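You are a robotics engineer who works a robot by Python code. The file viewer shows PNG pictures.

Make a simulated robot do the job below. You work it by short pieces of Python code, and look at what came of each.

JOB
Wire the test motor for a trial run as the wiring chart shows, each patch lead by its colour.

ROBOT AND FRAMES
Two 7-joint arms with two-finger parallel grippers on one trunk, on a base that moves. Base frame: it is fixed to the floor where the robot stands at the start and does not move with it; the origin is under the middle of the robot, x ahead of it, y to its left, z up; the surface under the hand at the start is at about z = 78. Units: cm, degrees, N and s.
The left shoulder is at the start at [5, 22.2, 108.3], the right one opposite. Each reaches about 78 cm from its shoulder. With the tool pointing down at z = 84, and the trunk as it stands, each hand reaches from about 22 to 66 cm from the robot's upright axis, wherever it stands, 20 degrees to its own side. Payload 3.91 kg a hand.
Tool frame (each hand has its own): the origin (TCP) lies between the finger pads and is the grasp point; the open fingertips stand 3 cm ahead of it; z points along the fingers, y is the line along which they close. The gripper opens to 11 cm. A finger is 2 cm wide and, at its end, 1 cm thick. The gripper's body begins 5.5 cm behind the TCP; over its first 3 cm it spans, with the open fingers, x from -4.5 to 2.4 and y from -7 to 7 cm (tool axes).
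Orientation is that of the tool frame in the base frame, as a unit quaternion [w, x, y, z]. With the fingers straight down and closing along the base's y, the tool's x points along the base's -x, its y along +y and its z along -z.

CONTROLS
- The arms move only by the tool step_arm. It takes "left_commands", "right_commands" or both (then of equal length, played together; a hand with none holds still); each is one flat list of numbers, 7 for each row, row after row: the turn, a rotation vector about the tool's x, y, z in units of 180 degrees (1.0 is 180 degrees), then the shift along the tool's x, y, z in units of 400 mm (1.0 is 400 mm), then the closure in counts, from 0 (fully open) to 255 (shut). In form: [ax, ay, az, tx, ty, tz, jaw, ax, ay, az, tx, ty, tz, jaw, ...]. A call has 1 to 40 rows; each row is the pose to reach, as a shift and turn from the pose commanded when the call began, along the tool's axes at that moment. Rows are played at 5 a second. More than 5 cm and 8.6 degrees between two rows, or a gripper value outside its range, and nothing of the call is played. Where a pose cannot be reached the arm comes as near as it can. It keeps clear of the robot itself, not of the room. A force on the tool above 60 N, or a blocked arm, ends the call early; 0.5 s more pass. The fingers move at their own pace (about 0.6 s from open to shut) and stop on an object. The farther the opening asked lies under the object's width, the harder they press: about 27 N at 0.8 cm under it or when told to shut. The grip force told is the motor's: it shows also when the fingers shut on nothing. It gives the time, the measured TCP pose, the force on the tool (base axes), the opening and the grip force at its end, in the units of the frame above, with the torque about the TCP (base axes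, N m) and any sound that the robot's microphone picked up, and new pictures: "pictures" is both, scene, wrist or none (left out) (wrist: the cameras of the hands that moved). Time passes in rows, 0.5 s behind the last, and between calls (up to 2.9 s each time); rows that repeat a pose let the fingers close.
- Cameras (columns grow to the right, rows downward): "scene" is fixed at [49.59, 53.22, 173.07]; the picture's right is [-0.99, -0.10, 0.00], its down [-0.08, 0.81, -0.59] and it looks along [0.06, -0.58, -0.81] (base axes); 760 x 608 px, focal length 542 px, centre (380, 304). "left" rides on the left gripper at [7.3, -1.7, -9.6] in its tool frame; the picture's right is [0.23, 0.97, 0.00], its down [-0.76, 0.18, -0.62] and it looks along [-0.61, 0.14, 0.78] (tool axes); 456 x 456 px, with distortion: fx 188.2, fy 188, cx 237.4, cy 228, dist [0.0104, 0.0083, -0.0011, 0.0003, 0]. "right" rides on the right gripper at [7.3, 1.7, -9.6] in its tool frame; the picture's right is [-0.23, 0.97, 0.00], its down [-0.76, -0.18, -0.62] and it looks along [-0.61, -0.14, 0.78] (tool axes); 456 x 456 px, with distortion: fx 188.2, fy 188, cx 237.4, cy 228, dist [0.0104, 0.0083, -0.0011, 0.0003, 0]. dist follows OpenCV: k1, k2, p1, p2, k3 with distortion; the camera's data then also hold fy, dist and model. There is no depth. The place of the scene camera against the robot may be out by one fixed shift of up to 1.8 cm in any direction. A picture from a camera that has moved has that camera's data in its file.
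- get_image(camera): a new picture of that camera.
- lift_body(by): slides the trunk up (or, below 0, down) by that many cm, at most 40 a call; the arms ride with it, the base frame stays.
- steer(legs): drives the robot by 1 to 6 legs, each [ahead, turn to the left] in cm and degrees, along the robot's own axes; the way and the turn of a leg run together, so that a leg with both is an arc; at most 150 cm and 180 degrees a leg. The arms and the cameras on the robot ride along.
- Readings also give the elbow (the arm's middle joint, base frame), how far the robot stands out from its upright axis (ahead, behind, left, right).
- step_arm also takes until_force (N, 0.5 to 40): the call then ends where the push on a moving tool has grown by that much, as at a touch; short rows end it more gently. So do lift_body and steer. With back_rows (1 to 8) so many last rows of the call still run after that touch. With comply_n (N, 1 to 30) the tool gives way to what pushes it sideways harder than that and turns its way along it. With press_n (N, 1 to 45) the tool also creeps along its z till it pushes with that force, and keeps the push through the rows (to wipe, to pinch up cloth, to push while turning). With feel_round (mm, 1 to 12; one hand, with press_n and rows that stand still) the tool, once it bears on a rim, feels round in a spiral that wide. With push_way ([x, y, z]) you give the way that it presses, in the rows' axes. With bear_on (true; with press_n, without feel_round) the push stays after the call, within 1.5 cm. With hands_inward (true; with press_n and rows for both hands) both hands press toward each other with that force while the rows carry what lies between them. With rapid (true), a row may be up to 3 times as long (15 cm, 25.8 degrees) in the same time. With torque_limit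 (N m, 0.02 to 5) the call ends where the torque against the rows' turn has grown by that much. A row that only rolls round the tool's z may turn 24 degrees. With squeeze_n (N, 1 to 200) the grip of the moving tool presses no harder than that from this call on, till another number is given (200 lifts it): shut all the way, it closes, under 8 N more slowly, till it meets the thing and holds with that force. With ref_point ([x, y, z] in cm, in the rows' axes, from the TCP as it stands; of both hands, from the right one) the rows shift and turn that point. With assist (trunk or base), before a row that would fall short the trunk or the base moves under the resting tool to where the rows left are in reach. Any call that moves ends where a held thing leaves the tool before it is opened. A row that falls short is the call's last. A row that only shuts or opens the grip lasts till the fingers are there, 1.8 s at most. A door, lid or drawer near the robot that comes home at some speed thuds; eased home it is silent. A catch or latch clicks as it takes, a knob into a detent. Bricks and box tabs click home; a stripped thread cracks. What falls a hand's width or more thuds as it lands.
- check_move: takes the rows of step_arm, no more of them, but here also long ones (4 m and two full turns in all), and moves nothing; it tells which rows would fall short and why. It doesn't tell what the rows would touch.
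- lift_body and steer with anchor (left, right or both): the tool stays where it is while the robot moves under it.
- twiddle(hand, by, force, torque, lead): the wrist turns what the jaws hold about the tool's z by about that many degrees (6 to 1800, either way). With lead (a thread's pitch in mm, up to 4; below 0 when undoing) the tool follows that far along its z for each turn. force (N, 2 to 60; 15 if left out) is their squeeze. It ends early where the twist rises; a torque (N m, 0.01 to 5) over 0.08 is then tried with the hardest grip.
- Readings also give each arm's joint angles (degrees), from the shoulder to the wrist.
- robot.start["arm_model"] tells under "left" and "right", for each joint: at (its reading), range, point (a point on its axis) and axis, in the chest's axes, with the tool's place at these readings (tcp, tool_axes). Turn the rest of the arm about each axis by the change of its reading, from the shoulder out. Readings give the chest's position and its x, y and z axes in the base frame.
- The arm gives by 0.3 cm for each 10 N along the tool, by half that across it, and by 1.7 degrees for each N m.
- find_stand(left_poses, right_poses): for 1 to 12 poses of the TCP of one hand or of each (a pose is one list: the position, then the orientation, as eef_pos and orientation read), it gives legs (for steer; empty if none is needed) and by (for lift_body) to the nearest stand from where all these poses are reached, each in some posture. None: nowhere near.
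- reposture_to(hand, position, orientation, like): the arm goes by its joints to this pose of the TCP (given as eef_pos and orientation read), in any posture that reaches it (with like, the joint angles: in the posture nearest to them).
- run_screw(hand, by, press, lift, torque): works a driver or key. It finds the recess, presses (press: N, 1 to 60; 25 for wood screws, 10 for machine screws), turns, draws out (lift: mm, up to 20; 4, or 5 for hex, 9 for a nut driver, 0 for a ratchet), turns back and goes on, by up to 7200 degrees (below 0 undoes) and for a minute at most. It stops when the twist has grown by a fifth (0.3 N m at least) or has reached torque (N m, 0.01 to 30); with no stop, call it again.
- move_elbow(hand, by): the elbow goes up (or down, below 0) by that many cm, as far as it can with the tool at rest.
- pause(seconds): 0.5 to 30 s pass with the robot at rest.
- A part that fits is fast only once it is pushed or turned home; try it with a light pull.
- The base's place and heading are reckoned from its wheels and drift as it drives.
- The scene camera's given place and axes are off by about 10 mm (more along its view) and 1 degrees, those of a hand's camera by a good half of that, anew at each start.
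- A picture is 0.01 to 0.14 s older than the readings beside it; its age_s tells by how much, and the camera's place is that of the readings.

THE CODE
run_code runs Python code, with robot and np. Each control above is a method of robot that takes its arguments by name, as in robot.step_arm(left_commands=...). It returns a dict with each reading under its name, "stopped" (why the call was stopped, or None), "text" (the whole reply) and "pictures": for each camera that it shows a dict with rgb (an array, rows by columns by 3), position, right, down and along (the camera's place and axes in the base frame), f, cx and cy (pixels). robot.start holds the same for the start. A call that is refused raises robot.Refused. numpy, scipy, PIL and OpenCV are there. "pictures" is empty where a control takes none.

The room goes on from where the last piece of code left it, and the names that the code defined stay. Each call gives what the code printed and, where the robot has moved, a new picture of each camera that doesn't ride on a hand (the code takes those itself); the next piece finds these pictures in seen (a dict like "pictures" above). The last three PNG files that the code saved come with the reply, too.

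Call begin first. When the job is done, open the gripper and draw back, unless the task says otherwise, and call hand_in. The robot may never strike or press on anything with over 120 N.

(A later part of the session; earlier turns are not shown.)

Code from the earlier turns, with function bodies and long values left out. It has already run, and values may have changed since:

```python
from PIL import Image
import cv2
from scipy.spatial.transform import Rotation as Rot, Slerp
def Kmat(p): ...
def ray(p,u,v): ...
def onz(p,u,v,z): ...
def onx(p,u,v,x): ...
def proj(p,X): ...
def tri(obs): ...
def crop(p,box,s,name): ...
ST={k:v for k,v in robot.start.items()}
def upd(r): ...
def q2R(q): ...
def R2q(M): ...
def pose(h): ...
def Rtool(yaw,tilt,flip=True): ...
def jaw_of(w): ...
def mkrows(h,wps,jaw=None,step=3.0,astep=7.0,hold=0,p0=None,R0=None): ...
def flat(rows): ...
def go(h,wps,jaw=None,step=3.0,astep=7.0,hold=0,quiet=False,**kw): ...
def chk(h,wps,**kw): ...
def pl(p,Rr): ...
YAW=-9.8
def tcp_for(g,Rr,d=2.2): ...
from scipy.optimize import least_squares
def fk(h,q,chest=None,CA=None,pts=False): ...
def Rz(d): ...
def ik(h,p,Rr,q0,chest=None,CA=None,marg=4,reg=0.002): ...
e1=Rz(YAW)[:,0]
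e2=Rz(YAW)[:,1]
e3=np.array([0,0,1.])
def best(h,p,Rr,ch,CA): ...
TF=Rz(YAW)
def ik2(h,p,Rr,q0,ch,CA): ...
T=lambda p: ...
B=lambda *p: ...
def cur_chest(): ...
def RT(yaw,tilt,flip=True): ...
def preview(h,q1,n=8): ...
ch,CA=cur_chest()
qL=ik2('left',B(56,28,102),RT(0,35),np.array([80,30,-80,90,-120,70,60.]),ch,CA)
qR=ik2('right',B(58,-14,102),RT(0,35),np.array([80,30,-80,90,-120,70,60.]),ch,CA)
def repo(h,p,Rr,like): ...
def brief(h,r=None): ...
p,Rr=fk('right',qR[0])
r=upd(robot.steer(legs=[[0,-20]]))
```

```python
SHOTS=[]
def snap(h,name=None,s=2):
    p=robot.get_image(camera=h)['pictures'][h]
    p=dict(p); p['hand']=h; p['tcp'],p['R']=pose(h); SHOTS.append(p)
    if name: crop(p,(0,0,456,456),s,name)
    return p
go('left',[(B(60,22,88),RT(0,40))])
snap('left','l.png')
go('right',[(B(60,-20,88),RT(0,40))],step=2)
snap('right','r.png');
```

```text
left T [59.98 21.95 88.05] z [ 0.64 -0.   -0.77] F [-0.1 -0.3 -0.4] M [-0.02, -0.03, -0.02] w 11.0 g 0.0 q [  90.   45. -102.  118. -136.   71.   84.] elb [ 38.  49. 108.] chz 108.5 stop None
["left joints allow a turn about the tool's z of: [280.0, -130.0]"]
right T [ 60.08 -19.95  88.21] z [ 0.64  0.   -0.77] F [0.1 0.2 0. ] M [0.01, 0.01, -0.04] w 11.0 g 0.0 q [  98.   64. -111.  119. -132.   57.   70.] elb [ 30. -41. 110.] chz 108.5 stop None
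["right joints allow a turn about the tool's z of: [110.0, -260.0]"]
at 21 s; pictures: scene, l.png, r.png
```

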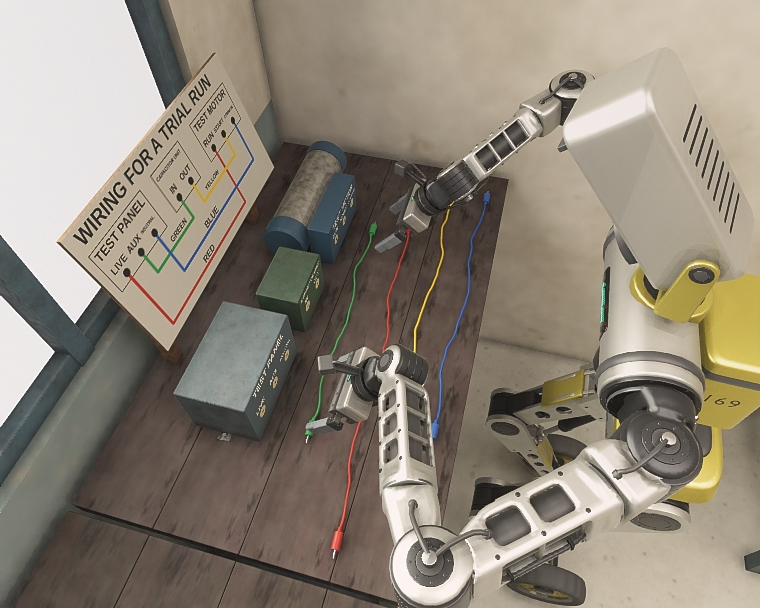

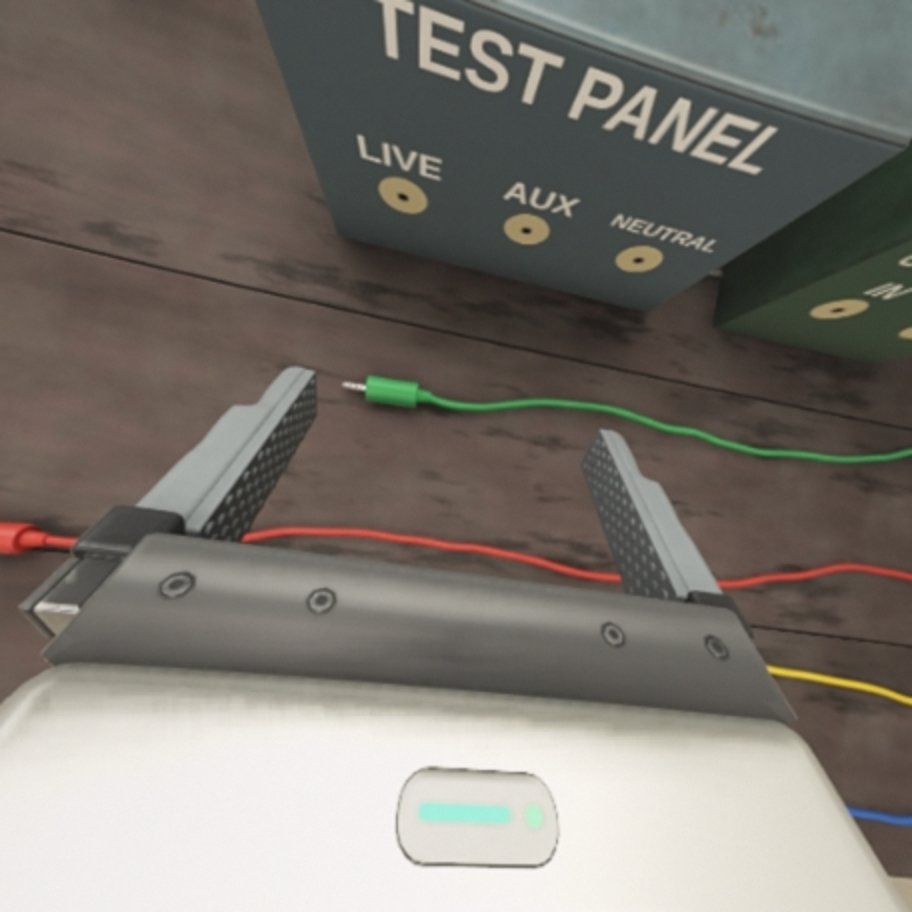

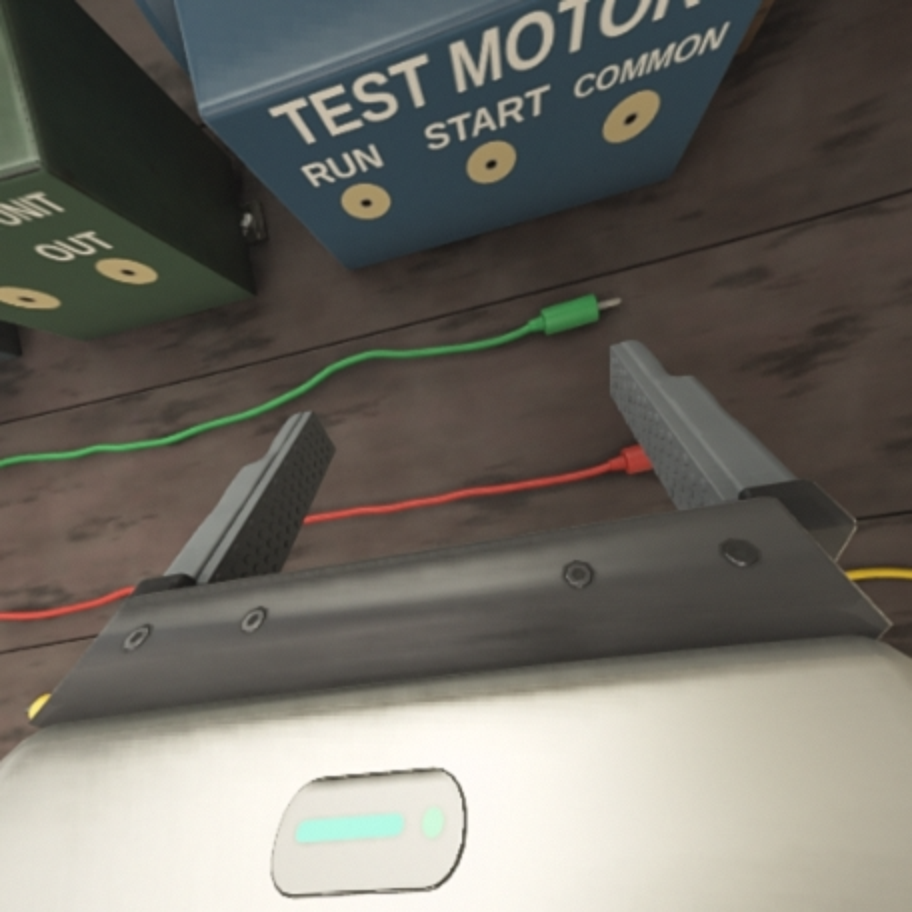

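```python
for (p,y,t) in [((55,20,88),0,52),((63,16,88),-25,35),((60,28,87),30,40),((64,22,92),15,30),((58,14,90),0,48),((62,28,88),-35,42)]:
    go('left',[(B(*p),RT(y,t))],quiet=True,hold=1); brief('left'); snap('left')
go('left',[(B(58,30,98),RT(0,35))],quiet=True)
for (p,y,t) in [((58,-12,88),0,52),((63,-18,88),25,35),((60,-12,87),-30,40),((64,-20,92),-15,30),((60,0,88),0,45),((60,6,88),25,45),((62,-4,88),-35,42)]:
    go('right',[(B(*p),RT(y,t))],quiet=True,hold=1); brief('right'); snap('right')
def sheet(ps,name,cols=4,s=1):
    W=456; im=Image.new('RGB',(W*cols,W*((len(ps)+cols-1)//cols)))
    for i,p in enumerate(ps): im.paste(Image.fromarray(p['rgb'] if isinstance(p,dict) else p),(W*(i%cols),W*(i//cols)))
    im.save(name)
sheet(SHOTS,'sheet.png')
```

```text
left T [55.14 20.06 87.76] z [ 0.79 -0.   -0.61] F [-0.   1.2 -0.6] M [-0.02, 0.0, -0.02] w 11.0 g 0.1 q [  86.   43. -108.  131. -159.   82.  101.] elb [ 38.  48. 107.] chz 108.9 stop None
left T [62.92 15.93 88.15] z [ 0.52 -0.24 -0.82] F [-0.2  0.2 -0.1] M [-0.01, -0.02, -0.02] w 11.0 g 0.0 q [  96.   38. -107.  105. -118.   52.   55.] elb [ 40.  45. 110.] chz 108.44 stop None
left T [60.02 27.9  87.07] z [ 0.56  0.33 -0.76] F [ 0.  -0.1 -0.2] M [0.0, 0.01, 0.03] w 11.0 g 0.1 q [  93.   42. -107.  114. -133.   87.  109.] elb [ 39.  48. 109.] chz 108.04 stop None
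left T [63.89 22.14 91.91] z [ 0.48  0.13 -0.87] F [ 0.8  0.  -1. ] M [-0.03, 0.0, 0.0] w 11.0 g 0.1 q [  96.   36.  -99.  101. -116.   79.   85.] elb [ 41.  44. 111.] chz 108.9 stop None
left T [58.   13.98 89.94] z [ 0.74 -0.   -0.67] F [-0.6 -0.3 -0.7] M [-0.01, -0.01, -0.02] w 11.0 g 0.1 q [  93.   30. -106.  120. -144.   81.  101.] elb [ 42.  42. 110.] chz 108.85 stop None
left T [61.94 27.94 88.04] z [ 0.54 -0.39 -0.74] F [-0.2 -0.3 -0.4] M [-0.01, -0.01, -0.02] w 11.0 g 0.1 q [ 103.   60. -120.  109. -107.   30.   24.] elb [ 32.  54. 112.] chz 109.53 stop None
right T [ 57.99 -11.96  87.81] z [ 0.79  0.   -0.61] F [0.  0.3 0.1] M [-0.01, 0.0, 0.02] w 11.0 g 0.1 q [  87.   54. -109.  128. -160.   70.   94.] elb [ 34. -39. 107.] chz 109.21 stop None
right T [ 63.05 -17.89  88.15] z [ 0.51  0.25 -0.82] F [-0.7 -0.2  0.7] M [0.0, -0.05, 0.0] w 11.0 g 0.0 q [ 101.   60. -116.  105. -105.   41.   28.] elb [ 32. -40. 112.] chz 109.65 stop None
right T [ 60.01 -12.04  87.02] z [ 0.56 -0.33 -0.76] F [0.1 0.3 0.8] M [0.02, 0.0, 0.01] w 11.0 g 0.1 q [  92.   37. -110.  111. -134.   86.  113.] elb [ 40. -32. 110.] chz 110.03 stop None
right T [ 64.09 -20.2   91.83] z [ 0.48 -0.13 -0.87] F [ 0.  -0.2  0.5] M [0.02, -0.03, -0.02] w 11.0 g 0.0 q [  99.   53. -105.  103. -115.   70.   71.] elb [ 35. -38. 113.] chz 110.03 stop None
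right T [59.95  0.01 88.01] z [ 0.71 -0.   -0.71] F [-0.   0.2  0.6] M [0.0, 0.0, 0.01] w 11.0 g 0.1 q [  91.   27. -108.  113. -143.   76.  100.] elb [ 43. -27. 110.] chz 109.79 stop None
right T [59.91  6.23 88.1 ] z [ 0.64  0.3  -0.71] F [-0.6 -0.4 -0.1] M [0.03, -0.01, 0.02] w 11.0 g 0.0 q [  92.   25. -109.  109. -142.   56.   81.] elb [ 43. -27. 110.] chz 110.21 stop None
right T [62.1  -4.06 87.92] z [ 0.54 -0.38 -0.75] F [-0.1  0.6  0.2] M [-0.02, 0.04, 0.01] w 11.0 g 0.1 q [  89.   20. -104.   98. -130.   95.  116.] elb [ 44. -24. 109.] chz 109.83 stop None
at 44 s; pictures: scene, sheet.png
```

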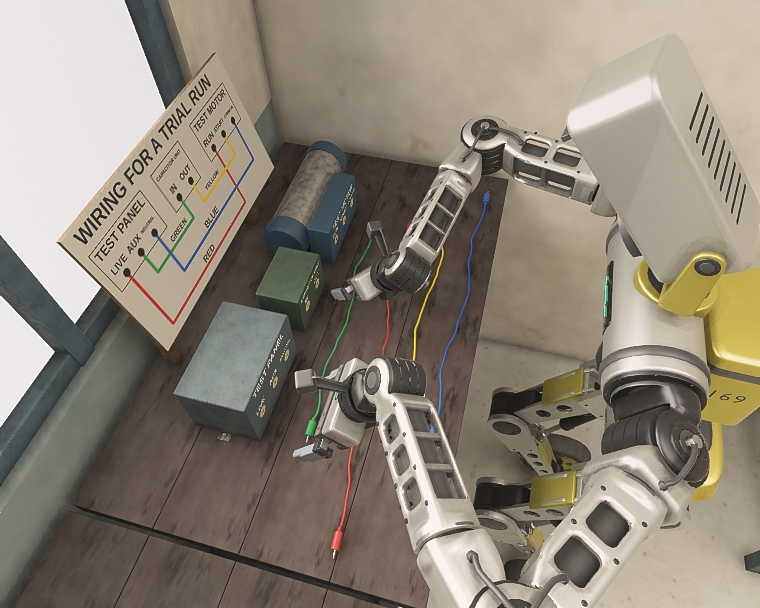

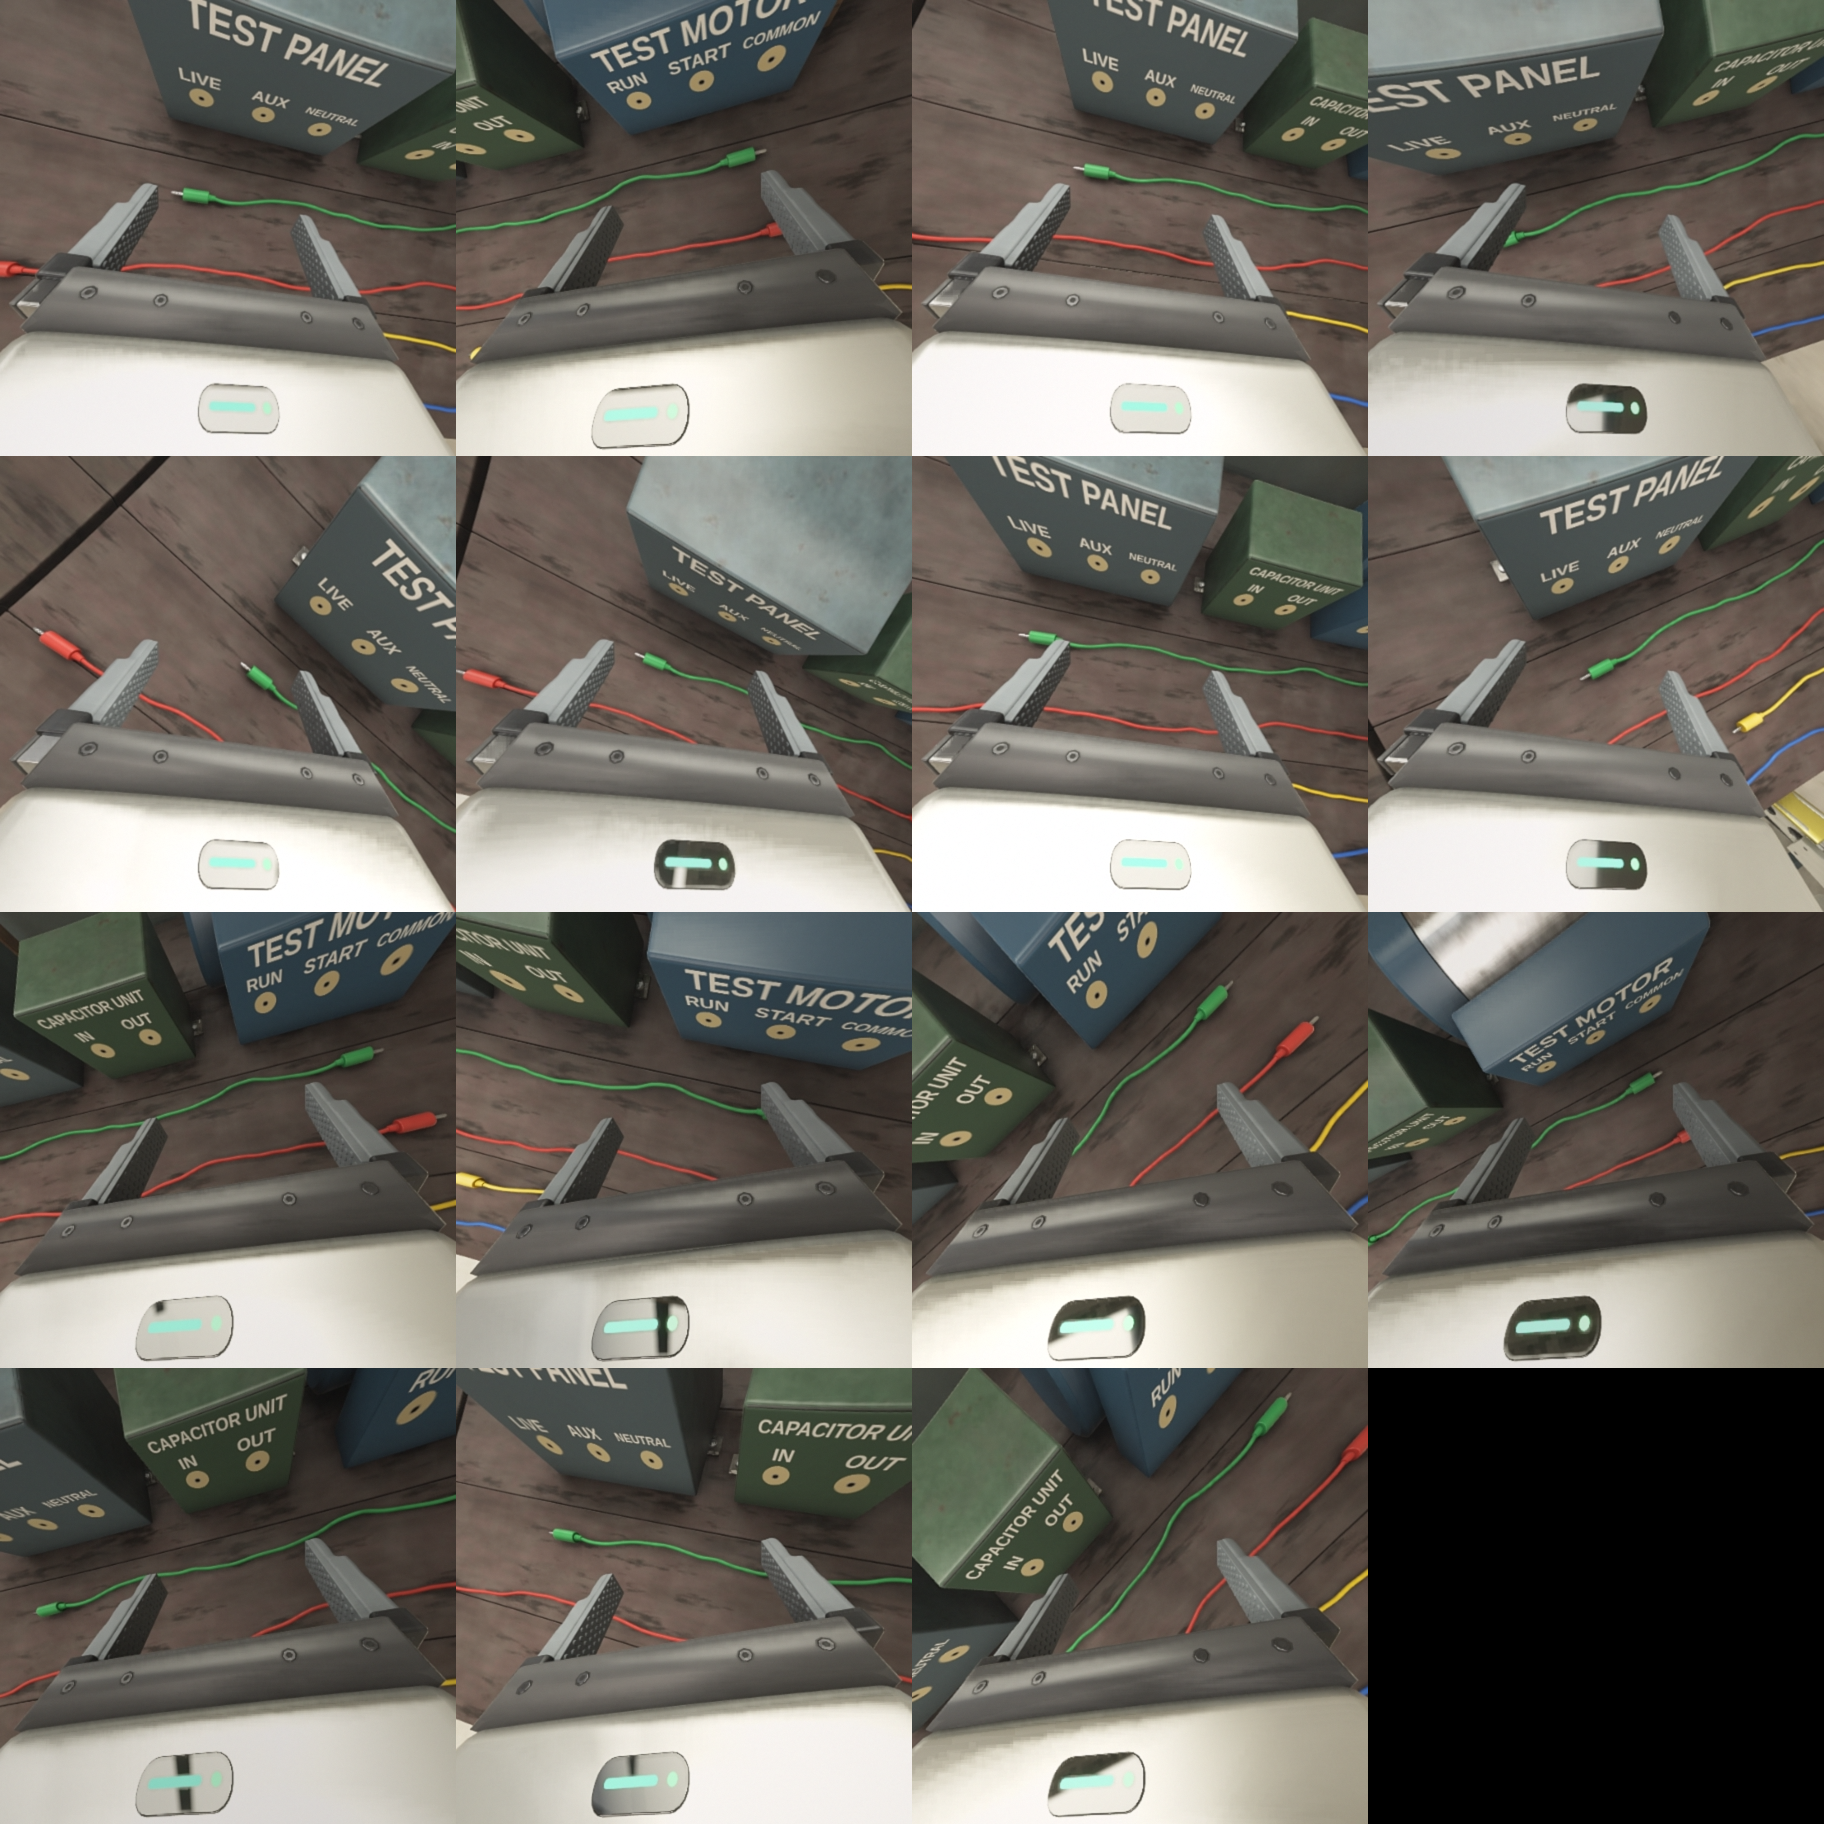

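```python
from scipy import ndimage as ndi
SOCK={n:B(72.2,y,83.3) for n,y in dict(LIVE=25.9,AUX=20,NEUTRAL=14.1,IN=1.7,OUT=-4.3,RUN=-17.1,START=-23,COMMON=-29).items()}
CAL={'left':np.zeros(6),'right':np.zeros(6)}
def cal(p,c=None):
    c=CAL[p['hand']] if c is None else c
    M=np.stack([p['right'],p['down'],p['along']],1); u,_,vt=np.linalg.svd(M); M=u@vt
    M2=M@Rot.from_rotvec(np.radians(c[3:])).as_matrix()
    q=dict(p); q['position']=np.array(p['position'])+M@c[:3]; q['right'],q['down'],q['along']=M2.T
    return q
def rectify(p,o,a,b,w,hh,res):
    # image on plane through o with axes a (right) b (down), half sizes w,hh
    us=np.arange(-w,w+1e-6,res); vs=np.arange(-hh,hh+1e-6,res)
    U,V=np.meshgrid(us,vs); X=o+U[...,None]*a+V[...,None]*b
    uv=proj(p,X.reshape(-1,3)).reshape(*U.shape,2).astype(np.float32)
    return cv2.remap(p['rgb'],uv[...,0],uv[...,1],cv2.INTER_CUBIC),U,V,uv
def find_ring(p,X):
    q=cal(p)
    if (X-q['position'])@q['along']<3: return None
    uv=proj(q,X)
    if not(12<uv[0]<444 and 12<uv[1]<260): return None
    im,U,V,_=rectify(q,X,-e2,-e3,3,3.5,0.04)
    f=im.astype(float); g=f[...,0]-f[...,2]
    m=(g>28)&(f[...,0]>f[...,1])&(f[...,1]>f[...,2]+15)
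    m=ndi.binary_fill_holes(ndi.binary_opening(m,iterations=2)); lab,n=ndi.label(m); best=None
    for i in range(1,n+1):
        mm=lab==i; A=mm.sum()*0.0016
        if A<2.5 or A>8 or mm[0].any() or mm[-1].any() or mm[:,0].any() or mm[:,-1].any(): continue
        best=mm
    if best is None: return None
    # refine on luminance half level
    Lm=f[...,0]; inside=np.percentile(Lm[best],60); ring=ndi.binary_dilation(best,iterations=14)&~ndi.binary_dilation(best,iterations=7); out=np.percentile(Lm[ring],40)
    mm=ndi.binary_fill_holes((Lm>(inside+out)/2)&ndi.binary_dilation(best,iterations=4))
    c=X-e2*U[mm].mean()-e3*V[mm].mean()
    return proj(q,c),np.sqrt(mm.sum()*0.0016/np.pi),U[mm].std()/V[mm].std()
def detect():
    O=[]
    for i,p in enumerate(SHOTS[:15]):
        for n,X in SOCK.items():
            f=find_ring(p,X)
            if f is not None and 0.75<f[2]<1.3: O.append((i,n,f[0],f[1],f[2]))
    return O
names=list(SOCK)
def ba(O):
    x0=np.r_[CAL['left'],CAL['right'],np.concatenate([SOCK[n] for n in names])]
    def f(x):
        C={'left':x[:6],'right':x[6:12]}; r=[]
        for i,n,uv,_,_ in O:
            p=SHOTS[i]; k=12+3*names.index(n)
            r+=list((proj(cal(p,C[p['hand']]),x[k:k+3])-uv)/0.5)
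        return np.r_[r,x[:12]/0.5]
    s=least_squares(f,x0,loss='soft_l1')
    CAL['left'],CAL['right']=s.x[:6],s.x[6:12]
    for k,n in enumerate(names): SOCK[n]=s.x[12+3*k:15+3*k]
    res=s.fun[:-12].reshape(-1,2)*0.5
    print('n',len(O),'rms',res.std(),CAL); sd=np.sqrt(np.diag(np.linalg.inv(s.jac.T@s.jac))); print(sd)
    return res
for it in range(2):
    O=detect(); res=ba(O)
for n in names: print(n,T(SOCK[n]))
for o,r_ in zip(O,res): print(o[0],o[1],o[2],round(o[3],2),round(o[4],2),r_)
```

```text
n 63 rms 0.614393802159493 {'left': array([ 0.37, -0.64, -0.71,  0.08,  0.58,  0.45]), 'right': array([ 0.45,  0.08,  0.01, -0.18,  0.38,  0.72])}
[0.1  0.1  0.1  0.22 0.18 0.12 0.07 0.08 0.12 0.2  0.12 0.1  0.06 0.05 0.12 0.06 0.04 0.11 0.05 0.04 0.11 0.05 0.04 0.11 0.04 0.03 0.11 0.05 0.04
 0.12 0.07 0.06 0.13 0.08 0.08 0.15]
n 70 rms 0.6931293270961317 {'left': array([ 0.3 , -0.72, -0.68, -0.24,  0.63,  0.43]), 'right': array([ 0.46,  0.11,  0.15, -0.15,  0.38,  0.73])}
[0.09 0.09 0.09 0.18 0.15 0.11 0.07 0.08 0.1  0.19 0.13 0.1  0.06 0.05 0.09 0.05 0.05 0.09 0.05 0.05 0.09 0.05 0.04 0.09 0.05 0.04 0.09 0.05 0.05
 0.11 0.07 0.06 0.12 0.07 0.08 0.13]
LIVE [72.26 26.16 82.88]
AUX [72.29 20.15 82.93]
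NEUTRAL [72.35 14.12 82.91]
IN [72.43  2.06 82.88]
OUT [72.45 -3.94 82.89]
RUN [ 72.53 -16.96  82.92]
START [ 72.5  -22.96  83.  ]
COMMON [ 72.65 -29.    82.78]
0 LIVE [201.16  97.73] 1.11 1.01 [-0.04  1.16]
0 AUX [262.78 114.58] 1.1 1.0 [-0.2   0.91]
0 NEUTRAL [318.89 129.38] 1.11 0.99 [-0.6   0.81]
0 IN [418.58 154.36] 1.12 1.0 [-1.64  0.82]
1 IN [ 14.17 149.06] 1.08 1.1 [ 0.42 -0.35]
1 OUT [ 63.48 135.44] 1.14 1.02 [ 1.49 -0.05]
1 RUN [182.66 100.69] 1.12 1.0 [1.07 0.04]
1 START [245.14  81.27] 1.11 1.0 [0.74 0.36]
1 COMMON [314.7   58.75] 1.12 0.99 [0.27 1.29]
2 LIVE [190.15  81.76] 1.11 1.01 [0.05 0.1 ]
2 AUX [243.44  97.08] 1.11 1.0 [ 0.28 -0.05]
2 NEUTRAL [292.36 110.71] 1.11 1.01 [0.49 0.09]
2 IN [380.19 134.21] 1.12 0.99 [0.53 0.37]
2 OUT [420.57 144.34] 1.12 1.02 [0.52 0.43]
3 LIVE [ 75.58 153.4 ] 1.11 1.01 [-0.43 -0.05]
3 AUX [149.62 138.62] 1.11 0.98 [-0.01 -0.05]
3 NEUTRAL [216.84 124.51] 1.1 0.99 [ 0.37 -0.14]
3 IN [337.12  97.8 ] 1.12 0.98 [0.38 0.27]
3 OUT [392.87  84.51] 1.14 1.0 [0.14 0.51]
4 LIVE [319.87 149.4 ] 1.12 1.0 [-0.32 -0.45]
4 AUX [362.71 190.48] 1.12 0.99 [-0.47 -0.73]
4 NEUTRAL [403.56 229.01] 1.12 1.0 [-0.86 -1.04]
5 LIVE [221.97 133.06] 1.11 0.98 [2.23 0.61]
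5 AUX [270.8  160.09] 1.11 0.96 [1.97 0.53]
5 NEUTRAL [315.04 184.35] 1.12 0.97 [1.74 0.36]
5 IN [392.77 226.36] 1.17 1.02 [1.14 0.26]
5 OUT [428.03 245.  ] 1.19 1.04 [0.7  0.18]
6 LIVE [127.32  91.44] 1.12 1.01 [0.15 0.04]
6 AUX [185.31 106.92] 1.12 1.0 [-0.05 -0.22]
6 NEUTRAL [237.86 120.52] 1.12 0.99 [-0.06 -0.34]
6 IN [330.84 143.57] 1.13 0.99 [-0.5 -0.2]
6 OUT [372.66 153.52] 1.14 1.0 [-0.72 -0.18]
7 LIVE [194.13 129.71] 1.12 1.0 [-0.16 -0.75]
7 AUX [249.93 108.46] 1.12 0.99 [-0.05 -0.98]
7 NEUTRAL [300.69  88.71] 1.13 1.01 [-0.05 -1.14]
7 IN [392.    51.47] 1.16 1.03 [-0.36 -0.93]
7 OUT [434.81  32.96] 1.17 1.05 [-0.4  -0.87]
8 NEUTRAL [ 14.7  162.16] 1.13 1.03 [-0.24  0.09]
8 IN [102.83 138.55] 1.12 1.0 [ 0.25 -0.08]
8 OUT [150.01 125.06] 1.13 1.01 [ 0.16 -0.2 ]
8 RUN [264.91  90.77] 1.12 0.99 [ 0.24 -0.89]
8 START [326.04  71.59] 1.12 1.0 [ 0.85 -1.57]
8 COMMON [395.46  48.33] 1.12 0.99 [ 0.26 -0.41]
9 IN [52.23 68.67] 1.14 1.03 [ 0.13 -0.23]
9 OUT [112.66  81.48] 1.14 1.03 [ 0.03 -0.12]
9 RUN [252.17 107.66] 1.12 0.99 [-0.49 -0.37]
9 START [324.01 119.91] 1.12 0.99 [-0.87  0.02]
9 COMMON [403.59 132.4 ] 1.12 0.98 [-2.11 -0.19]
10 IN [ 44.16 226.31] 1.13 1.01 [-0.84  0.25]
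10 OUT [ 86.41 184.25] 1.13 1.01 [-0.86  0.37]
10 RUN [184.44  82.81] 1.12 1.0 [-0.98  0.46]
10 START [234.79  28.55] 1.11 0.99 [-0.73  0.27]
11 IN [ 48.85 230.07] 1.18 1.06 [-1.14  0.  ]
11 OUT [ 86.5  208.43] 1.15 1.02 [-0.82 -0.1 ]
11 RUN [178.06 154.39] 1.12 0.99 [-0.29 -0.52]
11 START [226.88 125.06] 1.11 0.98 [ 0.03 -0.24]
11 COMMON [281.48  91.77] 1.12 0.98 [-0.03 -0.58]
12 AUX [ 42.7  156.15] 1.11 1.03 [0.51 0.87]
12 NEUTRAL [ 91.17 142.75] 1.11 1.01 [0.87 0.81]
12 IN [197.14 111.58] 1.11 0.99 [1.31 1.06]
12 OUT [256.95  93.15] 1.12 1.0 [1.17 1.25]
12 RUN [414.47  40.55] 1.11 1.0 [0.43 1.73]
13 LIVE [93.68 76.95] 1.13 1.03 [-0.12  0.04]
13 AUX [142.42  84.5 ] 1.12 1.01 [-0.65 -0.32]
13 NEUTRAL [195.27  92.01] 1.12 1.01 [-0.5  -0.44]
13 IN [319.05 107.67] 1.12 0.99 [-0.32 -0.3 ]
13 OUT [394.55 115.92] 1.12 1.0 [-0.37 -0.37]
14 IN [120.5  199.17] 1.12 1.0 [0.11 0.19]
14 OUT [160.8  153.61] 1.12 1.01 [0.27 0.14]
14 RUN [255.18  44.14] 1.11 0.99 [0.35 0.09]
at 44 s; pictures: none, as the robot has not moved
```

```python
def pert(p,d):
    q=dict(p); Rr=Rot.from_rotvec(np.radians(d[3:])).as_matrix(); c=p['tcp']
    q['position']=c+Rr@(np.array(p['position'])-c)+d[:3]
    for k in ('right','down','along'): q[k]=Rr@np.array(p[k])
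    return q
SY=dict(LIVE=(0,6),AUX=(0,0),NEUTRAL=(0,-6),IN=(1,3),OUT=(1,-3),RUN=(2,6),START=(2,0),COMMON=(2,-6))
def socks(g):
    a=Rz(g[0]); return {n:TF@(np.array([g[1],0,g[2]])+a@np.array([0,g[3+SY[n][0]]+SY[n][1],0])) for n in SY}
O2=[o for o in O if abs(o[4]-1)<0.035]
def f(x):
    C={'left':x[:6],'right':x[6:12]}; Sx=socks(x[12:18]); D=x[18:].reshape(-1,6); r=[]
    Q=[cal(pert(SHOTS[i],D[i]),C[SHOTS[i]['hand']]) for i in range(15)]
    for i,n,uv,_,_ in O2: r+=list((proj(Q[i],Sx[n])-uv)/0.15)
    return np.r_[r,x[:12]/0.5,(D/np.array([.06]*3+[.15]*3)).ravel()]
s=least_squares(f,np.r_[CAL['left'],CAL['right'],0.3,72.4,82.9,20.15,-0.95,-23,np.zeros(90)],loss='soft_l1')
sd=np.sqrt(np.diag(np.linalg.inv(s.jac.T@s.jac)))
print(s.x[:18],sd[:18],(s.fun[:2*len(O2)]*.15).std()); D=s.x[18:].reshape(-1,6); print(D.std(0))
CAL['left'],CAL['right']=s.x[:6],s.x[6:12]; SOCK=socks(s.x[12:18]); G=s.x[12:18]
for n in names: print(n,T(SOCK[n]))
QS=[cal(pert(SHOTS[i],D[i])) for i in range(15)]
ims=[]
for i in (0,2,4,7):
    ims.append(rectify(QS[i],B(63,26,78.75),-e2,-e1,5,2.5,0.0125)[0])
for i in (1,8,10,14):
    ims.append(rectify(QS[i],B(66,-26,78.75),-e2,-e1,5,2.5,0.0125)[0])
def grid(im,res,every=1.0):
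    im=im.copy(); n=int(round(every/res)); hh,w=im.shape[:2]
    for x in range((w//2)%n,w,n):
        for y in range((hh//2)%n,hh,n): cv2.drawMarker(im,(x,y),(255,255,255) if (x,y)!=(w//2,hh//2) else (255,0,255),cv2.MARKER_CROSS,7,1)
    return im
ims=[grid(i,0.0125) for i in ims]
Image.fromarray(np.hstack([np.vstack(ims[:4]),np.vstack(ims[4:])])).save('plug.png')
```

```text
[  0.48  -0.64  -0.67  -0.11   0.4    0.29   0.47   0.03   0.08  -0.32   0.3    0.62   0.45  72.4   82.97  20.09  -0.91 -22.93] [0.08 0.1  0.17 0.2  0.09 0.14 0.08 0.09 0.17 0.18 0.08 0.14 0.12 0.06 0.17 0.07 0.07 0.07] 0.02900090458673421
[0.05 0.06 0.04 0.07 0.05 0.04]
LIVE [72.2  26.09 82.97]
AUX [72.25 20.09 82.97]
NEUTRAL [72.29 14.09 82.97]
IN [72.39  2.09 82.97]
OUT [72.44 -3.91 82.97]
RUN [ 72.54 -16.93  82.97]
START [ 72.58 -22.93  82.97]
COMMON [ 72.63 -28.93  82.97]
at 44 s; pictures: plug.png
```

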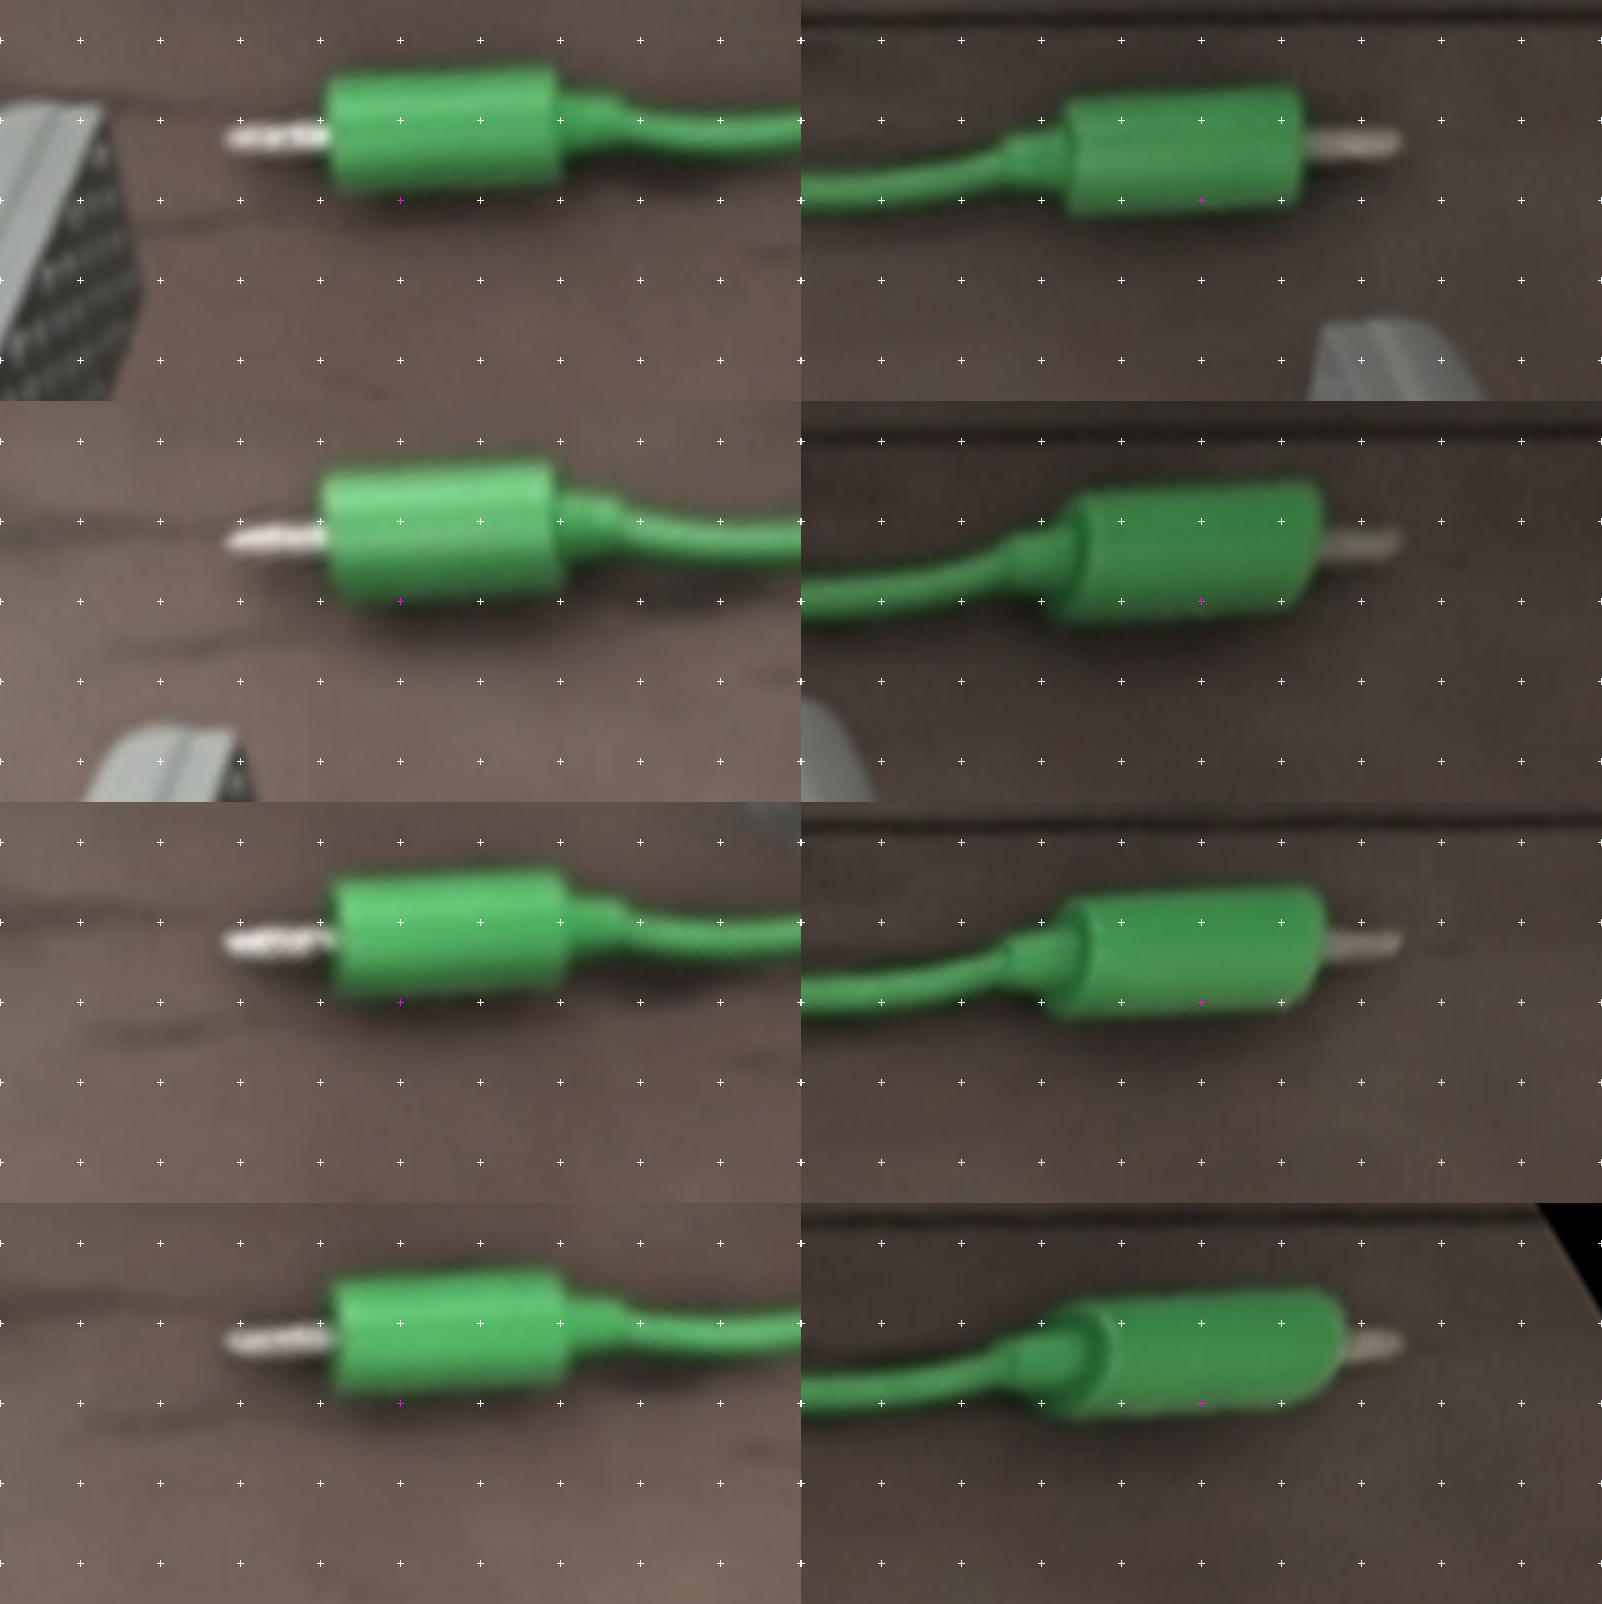

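```python
TILT=35
def fdir(yaw): return Rz(YAW+yaw)[:,0]
def grasp_tcp(c,yaw,z): 
    p=B(c[0],c[1],z)-1.55*fdir(yaw); return p
def topview(p,c,yaw,name=None,z=78.72,w=4,hh=4,res=0.0125):
    f=fdir(yaw); l=Rz(90)@f
    im=grid(rectify(p,B(c[0],c[1],z),-l,-f,w,hh,res)[0],res)
    if name: Image.fromarray(im).save(name)
    return im
go('right',[(B(58,-17,96),RT(0,35))])
cg=(63.9,25.44); yg=92.7
go('left',[(grasp_tcp(cg,yg,85),RT(yg,TILT))],jaw=jaw_of(3.6),hold=1)
p=snap('left','l.png'); topview(cal(p),cg,yg,'top.png');
```

```text
right T [ 57.9  -16.96  95.95] z [ 0.58  0.   -0.82] F [-0.5  0.4 -0.1] M [0.02, 0.04, 0.03] w 11.0 g 0.0 q [ 102.   62. -102.  123. -118.   70.   67.] elb [ 31. -41. 113.] chz 110.23 stop None
["right joints allow a turn about the tool's z of: [110.0, -250.0]"]
left T [64.08 23.8  85.04] z [-0.03  0.57 -0.82] F [-0.1  0.5 -0.2] M [-0.01, 0.01, 0.0] w 3.64 g 0.2 q [  89.   11. -109.   61. -102.  101.  143.] elb [ 45.  32. 109.] chz 109.97 stop None
["left joints allow a turn about the tool's z of: [310.0, -30.0]"]
at 50 s; pictures: scene, l.png, top.png
```

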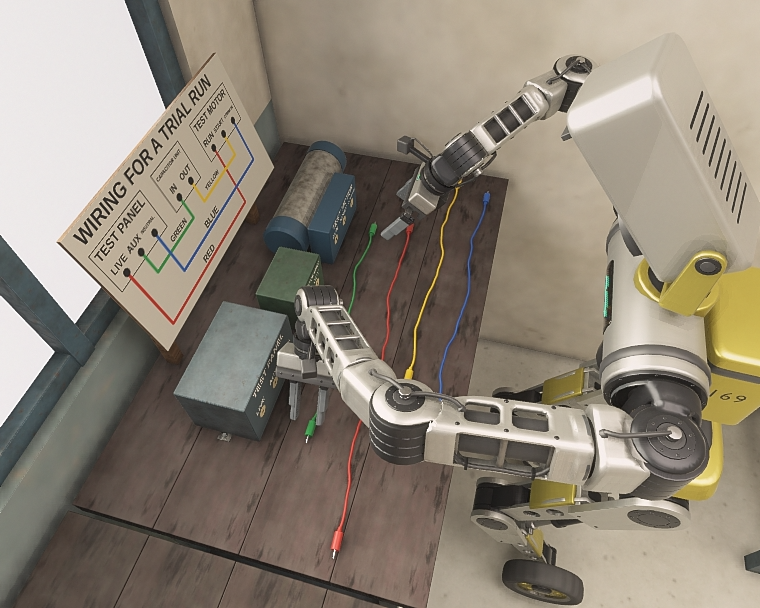

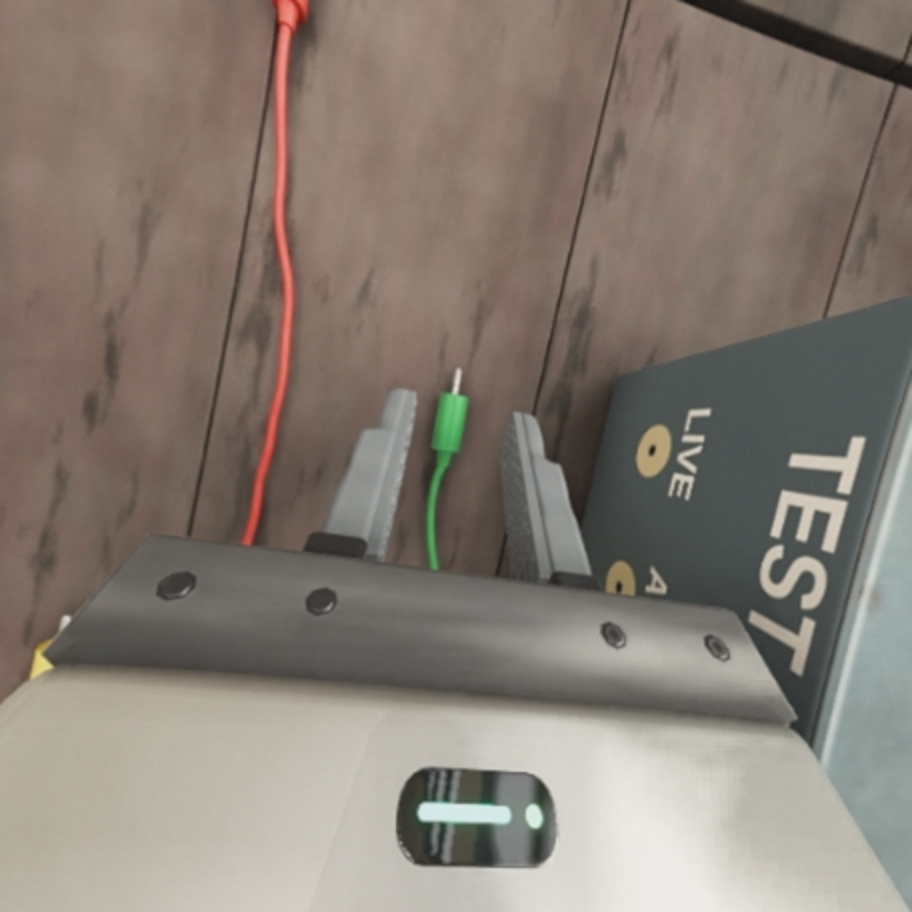

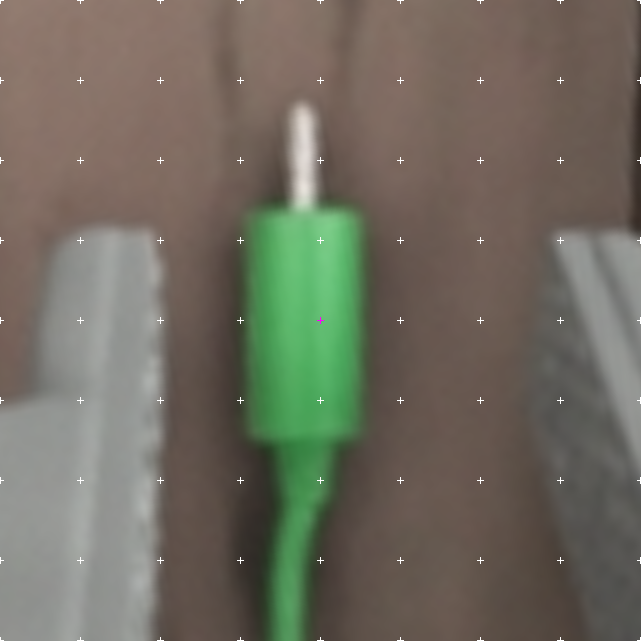

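```python
def toolcam(p):
    # calibrated camera in tool frame
    q=cal(p); Rr=p['R']; o=dict(q)
    o['position']=Rr.T@(q['position']-p['tcp'])
    for k in ('right','down','along'): o[k]=Rr.T@q[k]
    return o
TC={h:None for h in ('left','right')}
for h in TC:
    cs=[toolcam(p) for p in SHOTS if p['hand']==h]; o=dict(cs[0])
    for k in ('position','right','down','along'): o[k]=np.mean([c[k] for c in cs],0)
    TC[h]=o; print(h,o['position'],np.std([c['position'] for c in cs],0),o['along'])
print('plate corners',onx(TC['left'],23.5,327,2.4),onx(TC['left'],397,359,2.4))
ims=[]
for p in (SHOTS[-1],SHOTS[0],SHOTS[1]):
    o=dict(TC[p['hand']]); o['rgb']=p['rgb']
    ims.append(grid(rectify(o,np.array([1.,0,2]),np.array([0,1.,0]),np.array([0,0,-1.]),8,2,0.0125)[0],0.0125))
Image.fromarray(np.vstack(ims)).save('fing.png')
```

```text
left [ 8.26 -1.43 -9.7 ] [0.09 0.07 0.09] [-0.61  0.15  0.78]
right [ 6.99  2.25 -9.48] [0.09 0.11 0.07] [-0.61 -0.14  0.78]
plate corners [ 2.4  -5.36 -7.49] [ 2.4   5.28 -7.53]
at 50 s; pictures: fing.png
```

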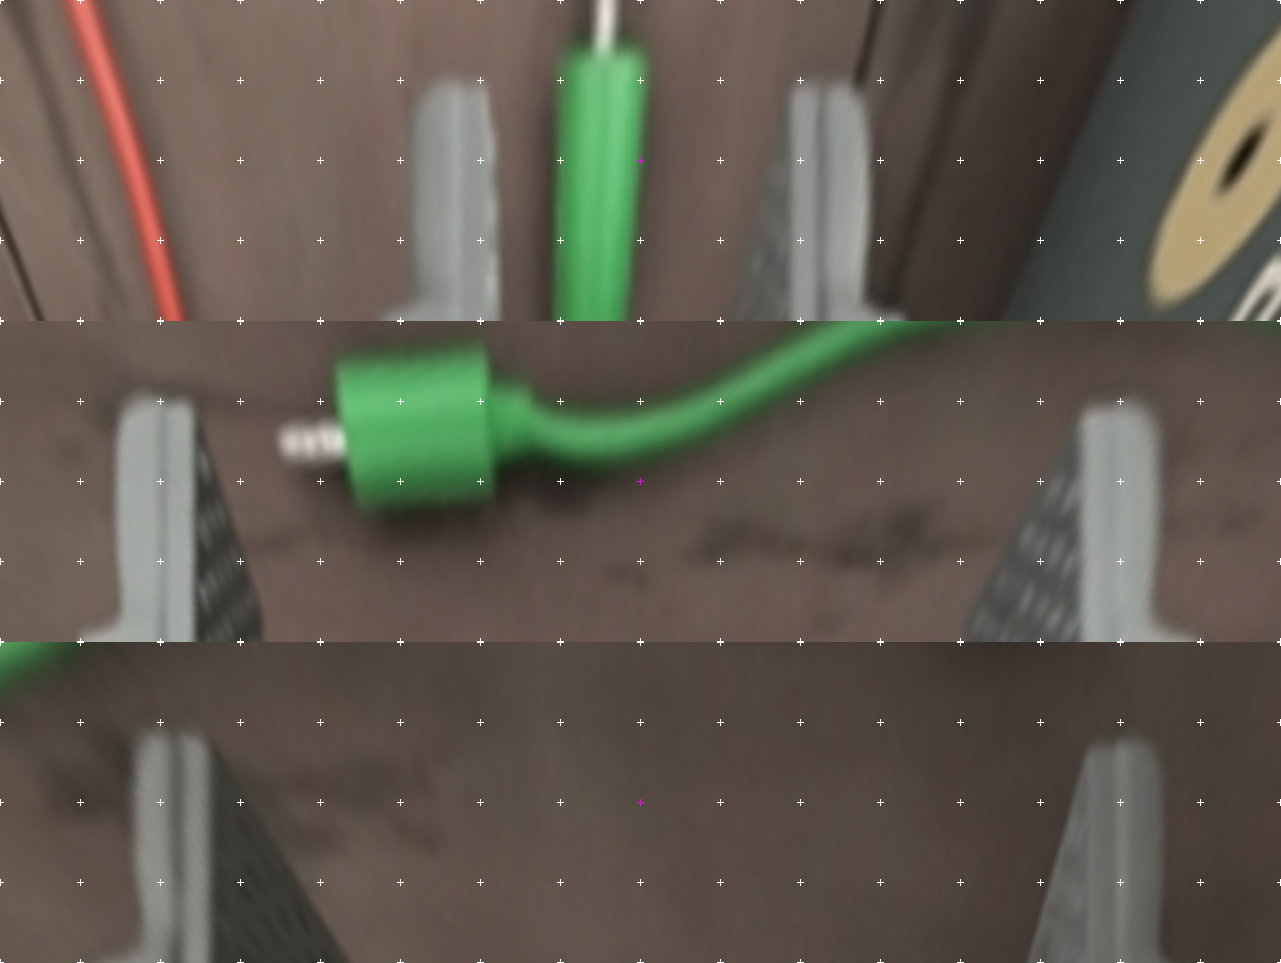

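```python
cg=(63.72,25.4); yg=92.3
go('left',[(grasp_tcp(cg,yg,82),RT(yg,TILT))],hold=1)
r=go('left',[(grasp_tcp(cg,yg,80.5),RT(yg,TILT))],step=0.12,until_force=3)
print(r['text'])
p=snap('left','l.png'); topview(cal(p),cg,yg,'top.png');
```

```text
left T [63.66 23.87 81.99] z [-0.02  0.58 -0.82] F [-0.1  0.2  0.1] M [0.03, -0.03, -0.01] w 3.64 g 0.2 q [  86.   10. -111.   61. -104.   98.  145.] elb [ 45.  33. 107.] chz 109.97 stop None
["left joints allow a turn about the tool's z of: [310.0, -30.0]"]
left T [63.79 23.88 81.04] z [-0.02  0.57 -0.82] F [-0.7 -0.3  1. ] M [0.0, 0.0, 0.0] w 3.63 g 0.5 q [  85.   10. -111.   59. -104.   97.  144.] elb [ 45.  32. 107.] chz 109.97 stop stopped in row 11 (left hand): the force on the tool changed by as much as was asked; the commanded pose now lies on the row's line, as far along as the tool got
["left joints allow a turn about the tool's z of: [310.0, -30.0]", "stopped in row 11 (left hand): the force on the tool changed by as much as was asked; the commanded pose now lies on the row's line, as far along as the tool got"]
time: 53.2
left_eef_pos: [66.92, 12.67, 81.04]
left_orientation: [-0.195, 0.717, 0.631, 0.224]
left_contact_force: [-0.7, -0.2, 1.0]
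left_moment: [0.0, 0.0, 0.0]
left_gripper_width: 3.63
left_grasp_force: 0.5
left_joint angles: [85.1, 9.9, -110.7, 59.3, -104.0, 96.8, 144.3]
left_elbow: [49.59, 24.11, 106.75]
right_eef_pos: [54.17, -26.64, 95.9]
right_orientation: [0.024, 0.949, -0.085, 0.303]
right_contact_force: [-0.6, -0.9, 0.6]
right_moment: [0.02, -0.01, -0.03]
right_gripper_width: 11.0
right_grasp_force: 0.1
right_joint angles: [102.5, 62.2, -101.4, 122.8, -117.3, 70.1, 67.0]
right_elbow: [23.31, -45.59, 113.17]
left joints allow a turn about the tool's z of: [310.0, -30.0]
trunk travel left (down, up): [-34.2, 14.1]
robot x, y, heading: [11.47, 4.68, -10.0]
stands out: [59.2, 29.3, 32.8, 54.0]
chest position: [11.45, 4.74, 109.97]
chest axes: [[0.9851, -0.1721, 0.0], [0.1721, 0.9851, 0.0], [0.0, 0.0, 1.0]]
stopped in row 11 (left hand): the force on the tool changed by as much as was asked; the commanded pose now lies on the row's line, as far along as the tool got
at 53 s; pictures: scene, l.png, top.png
```

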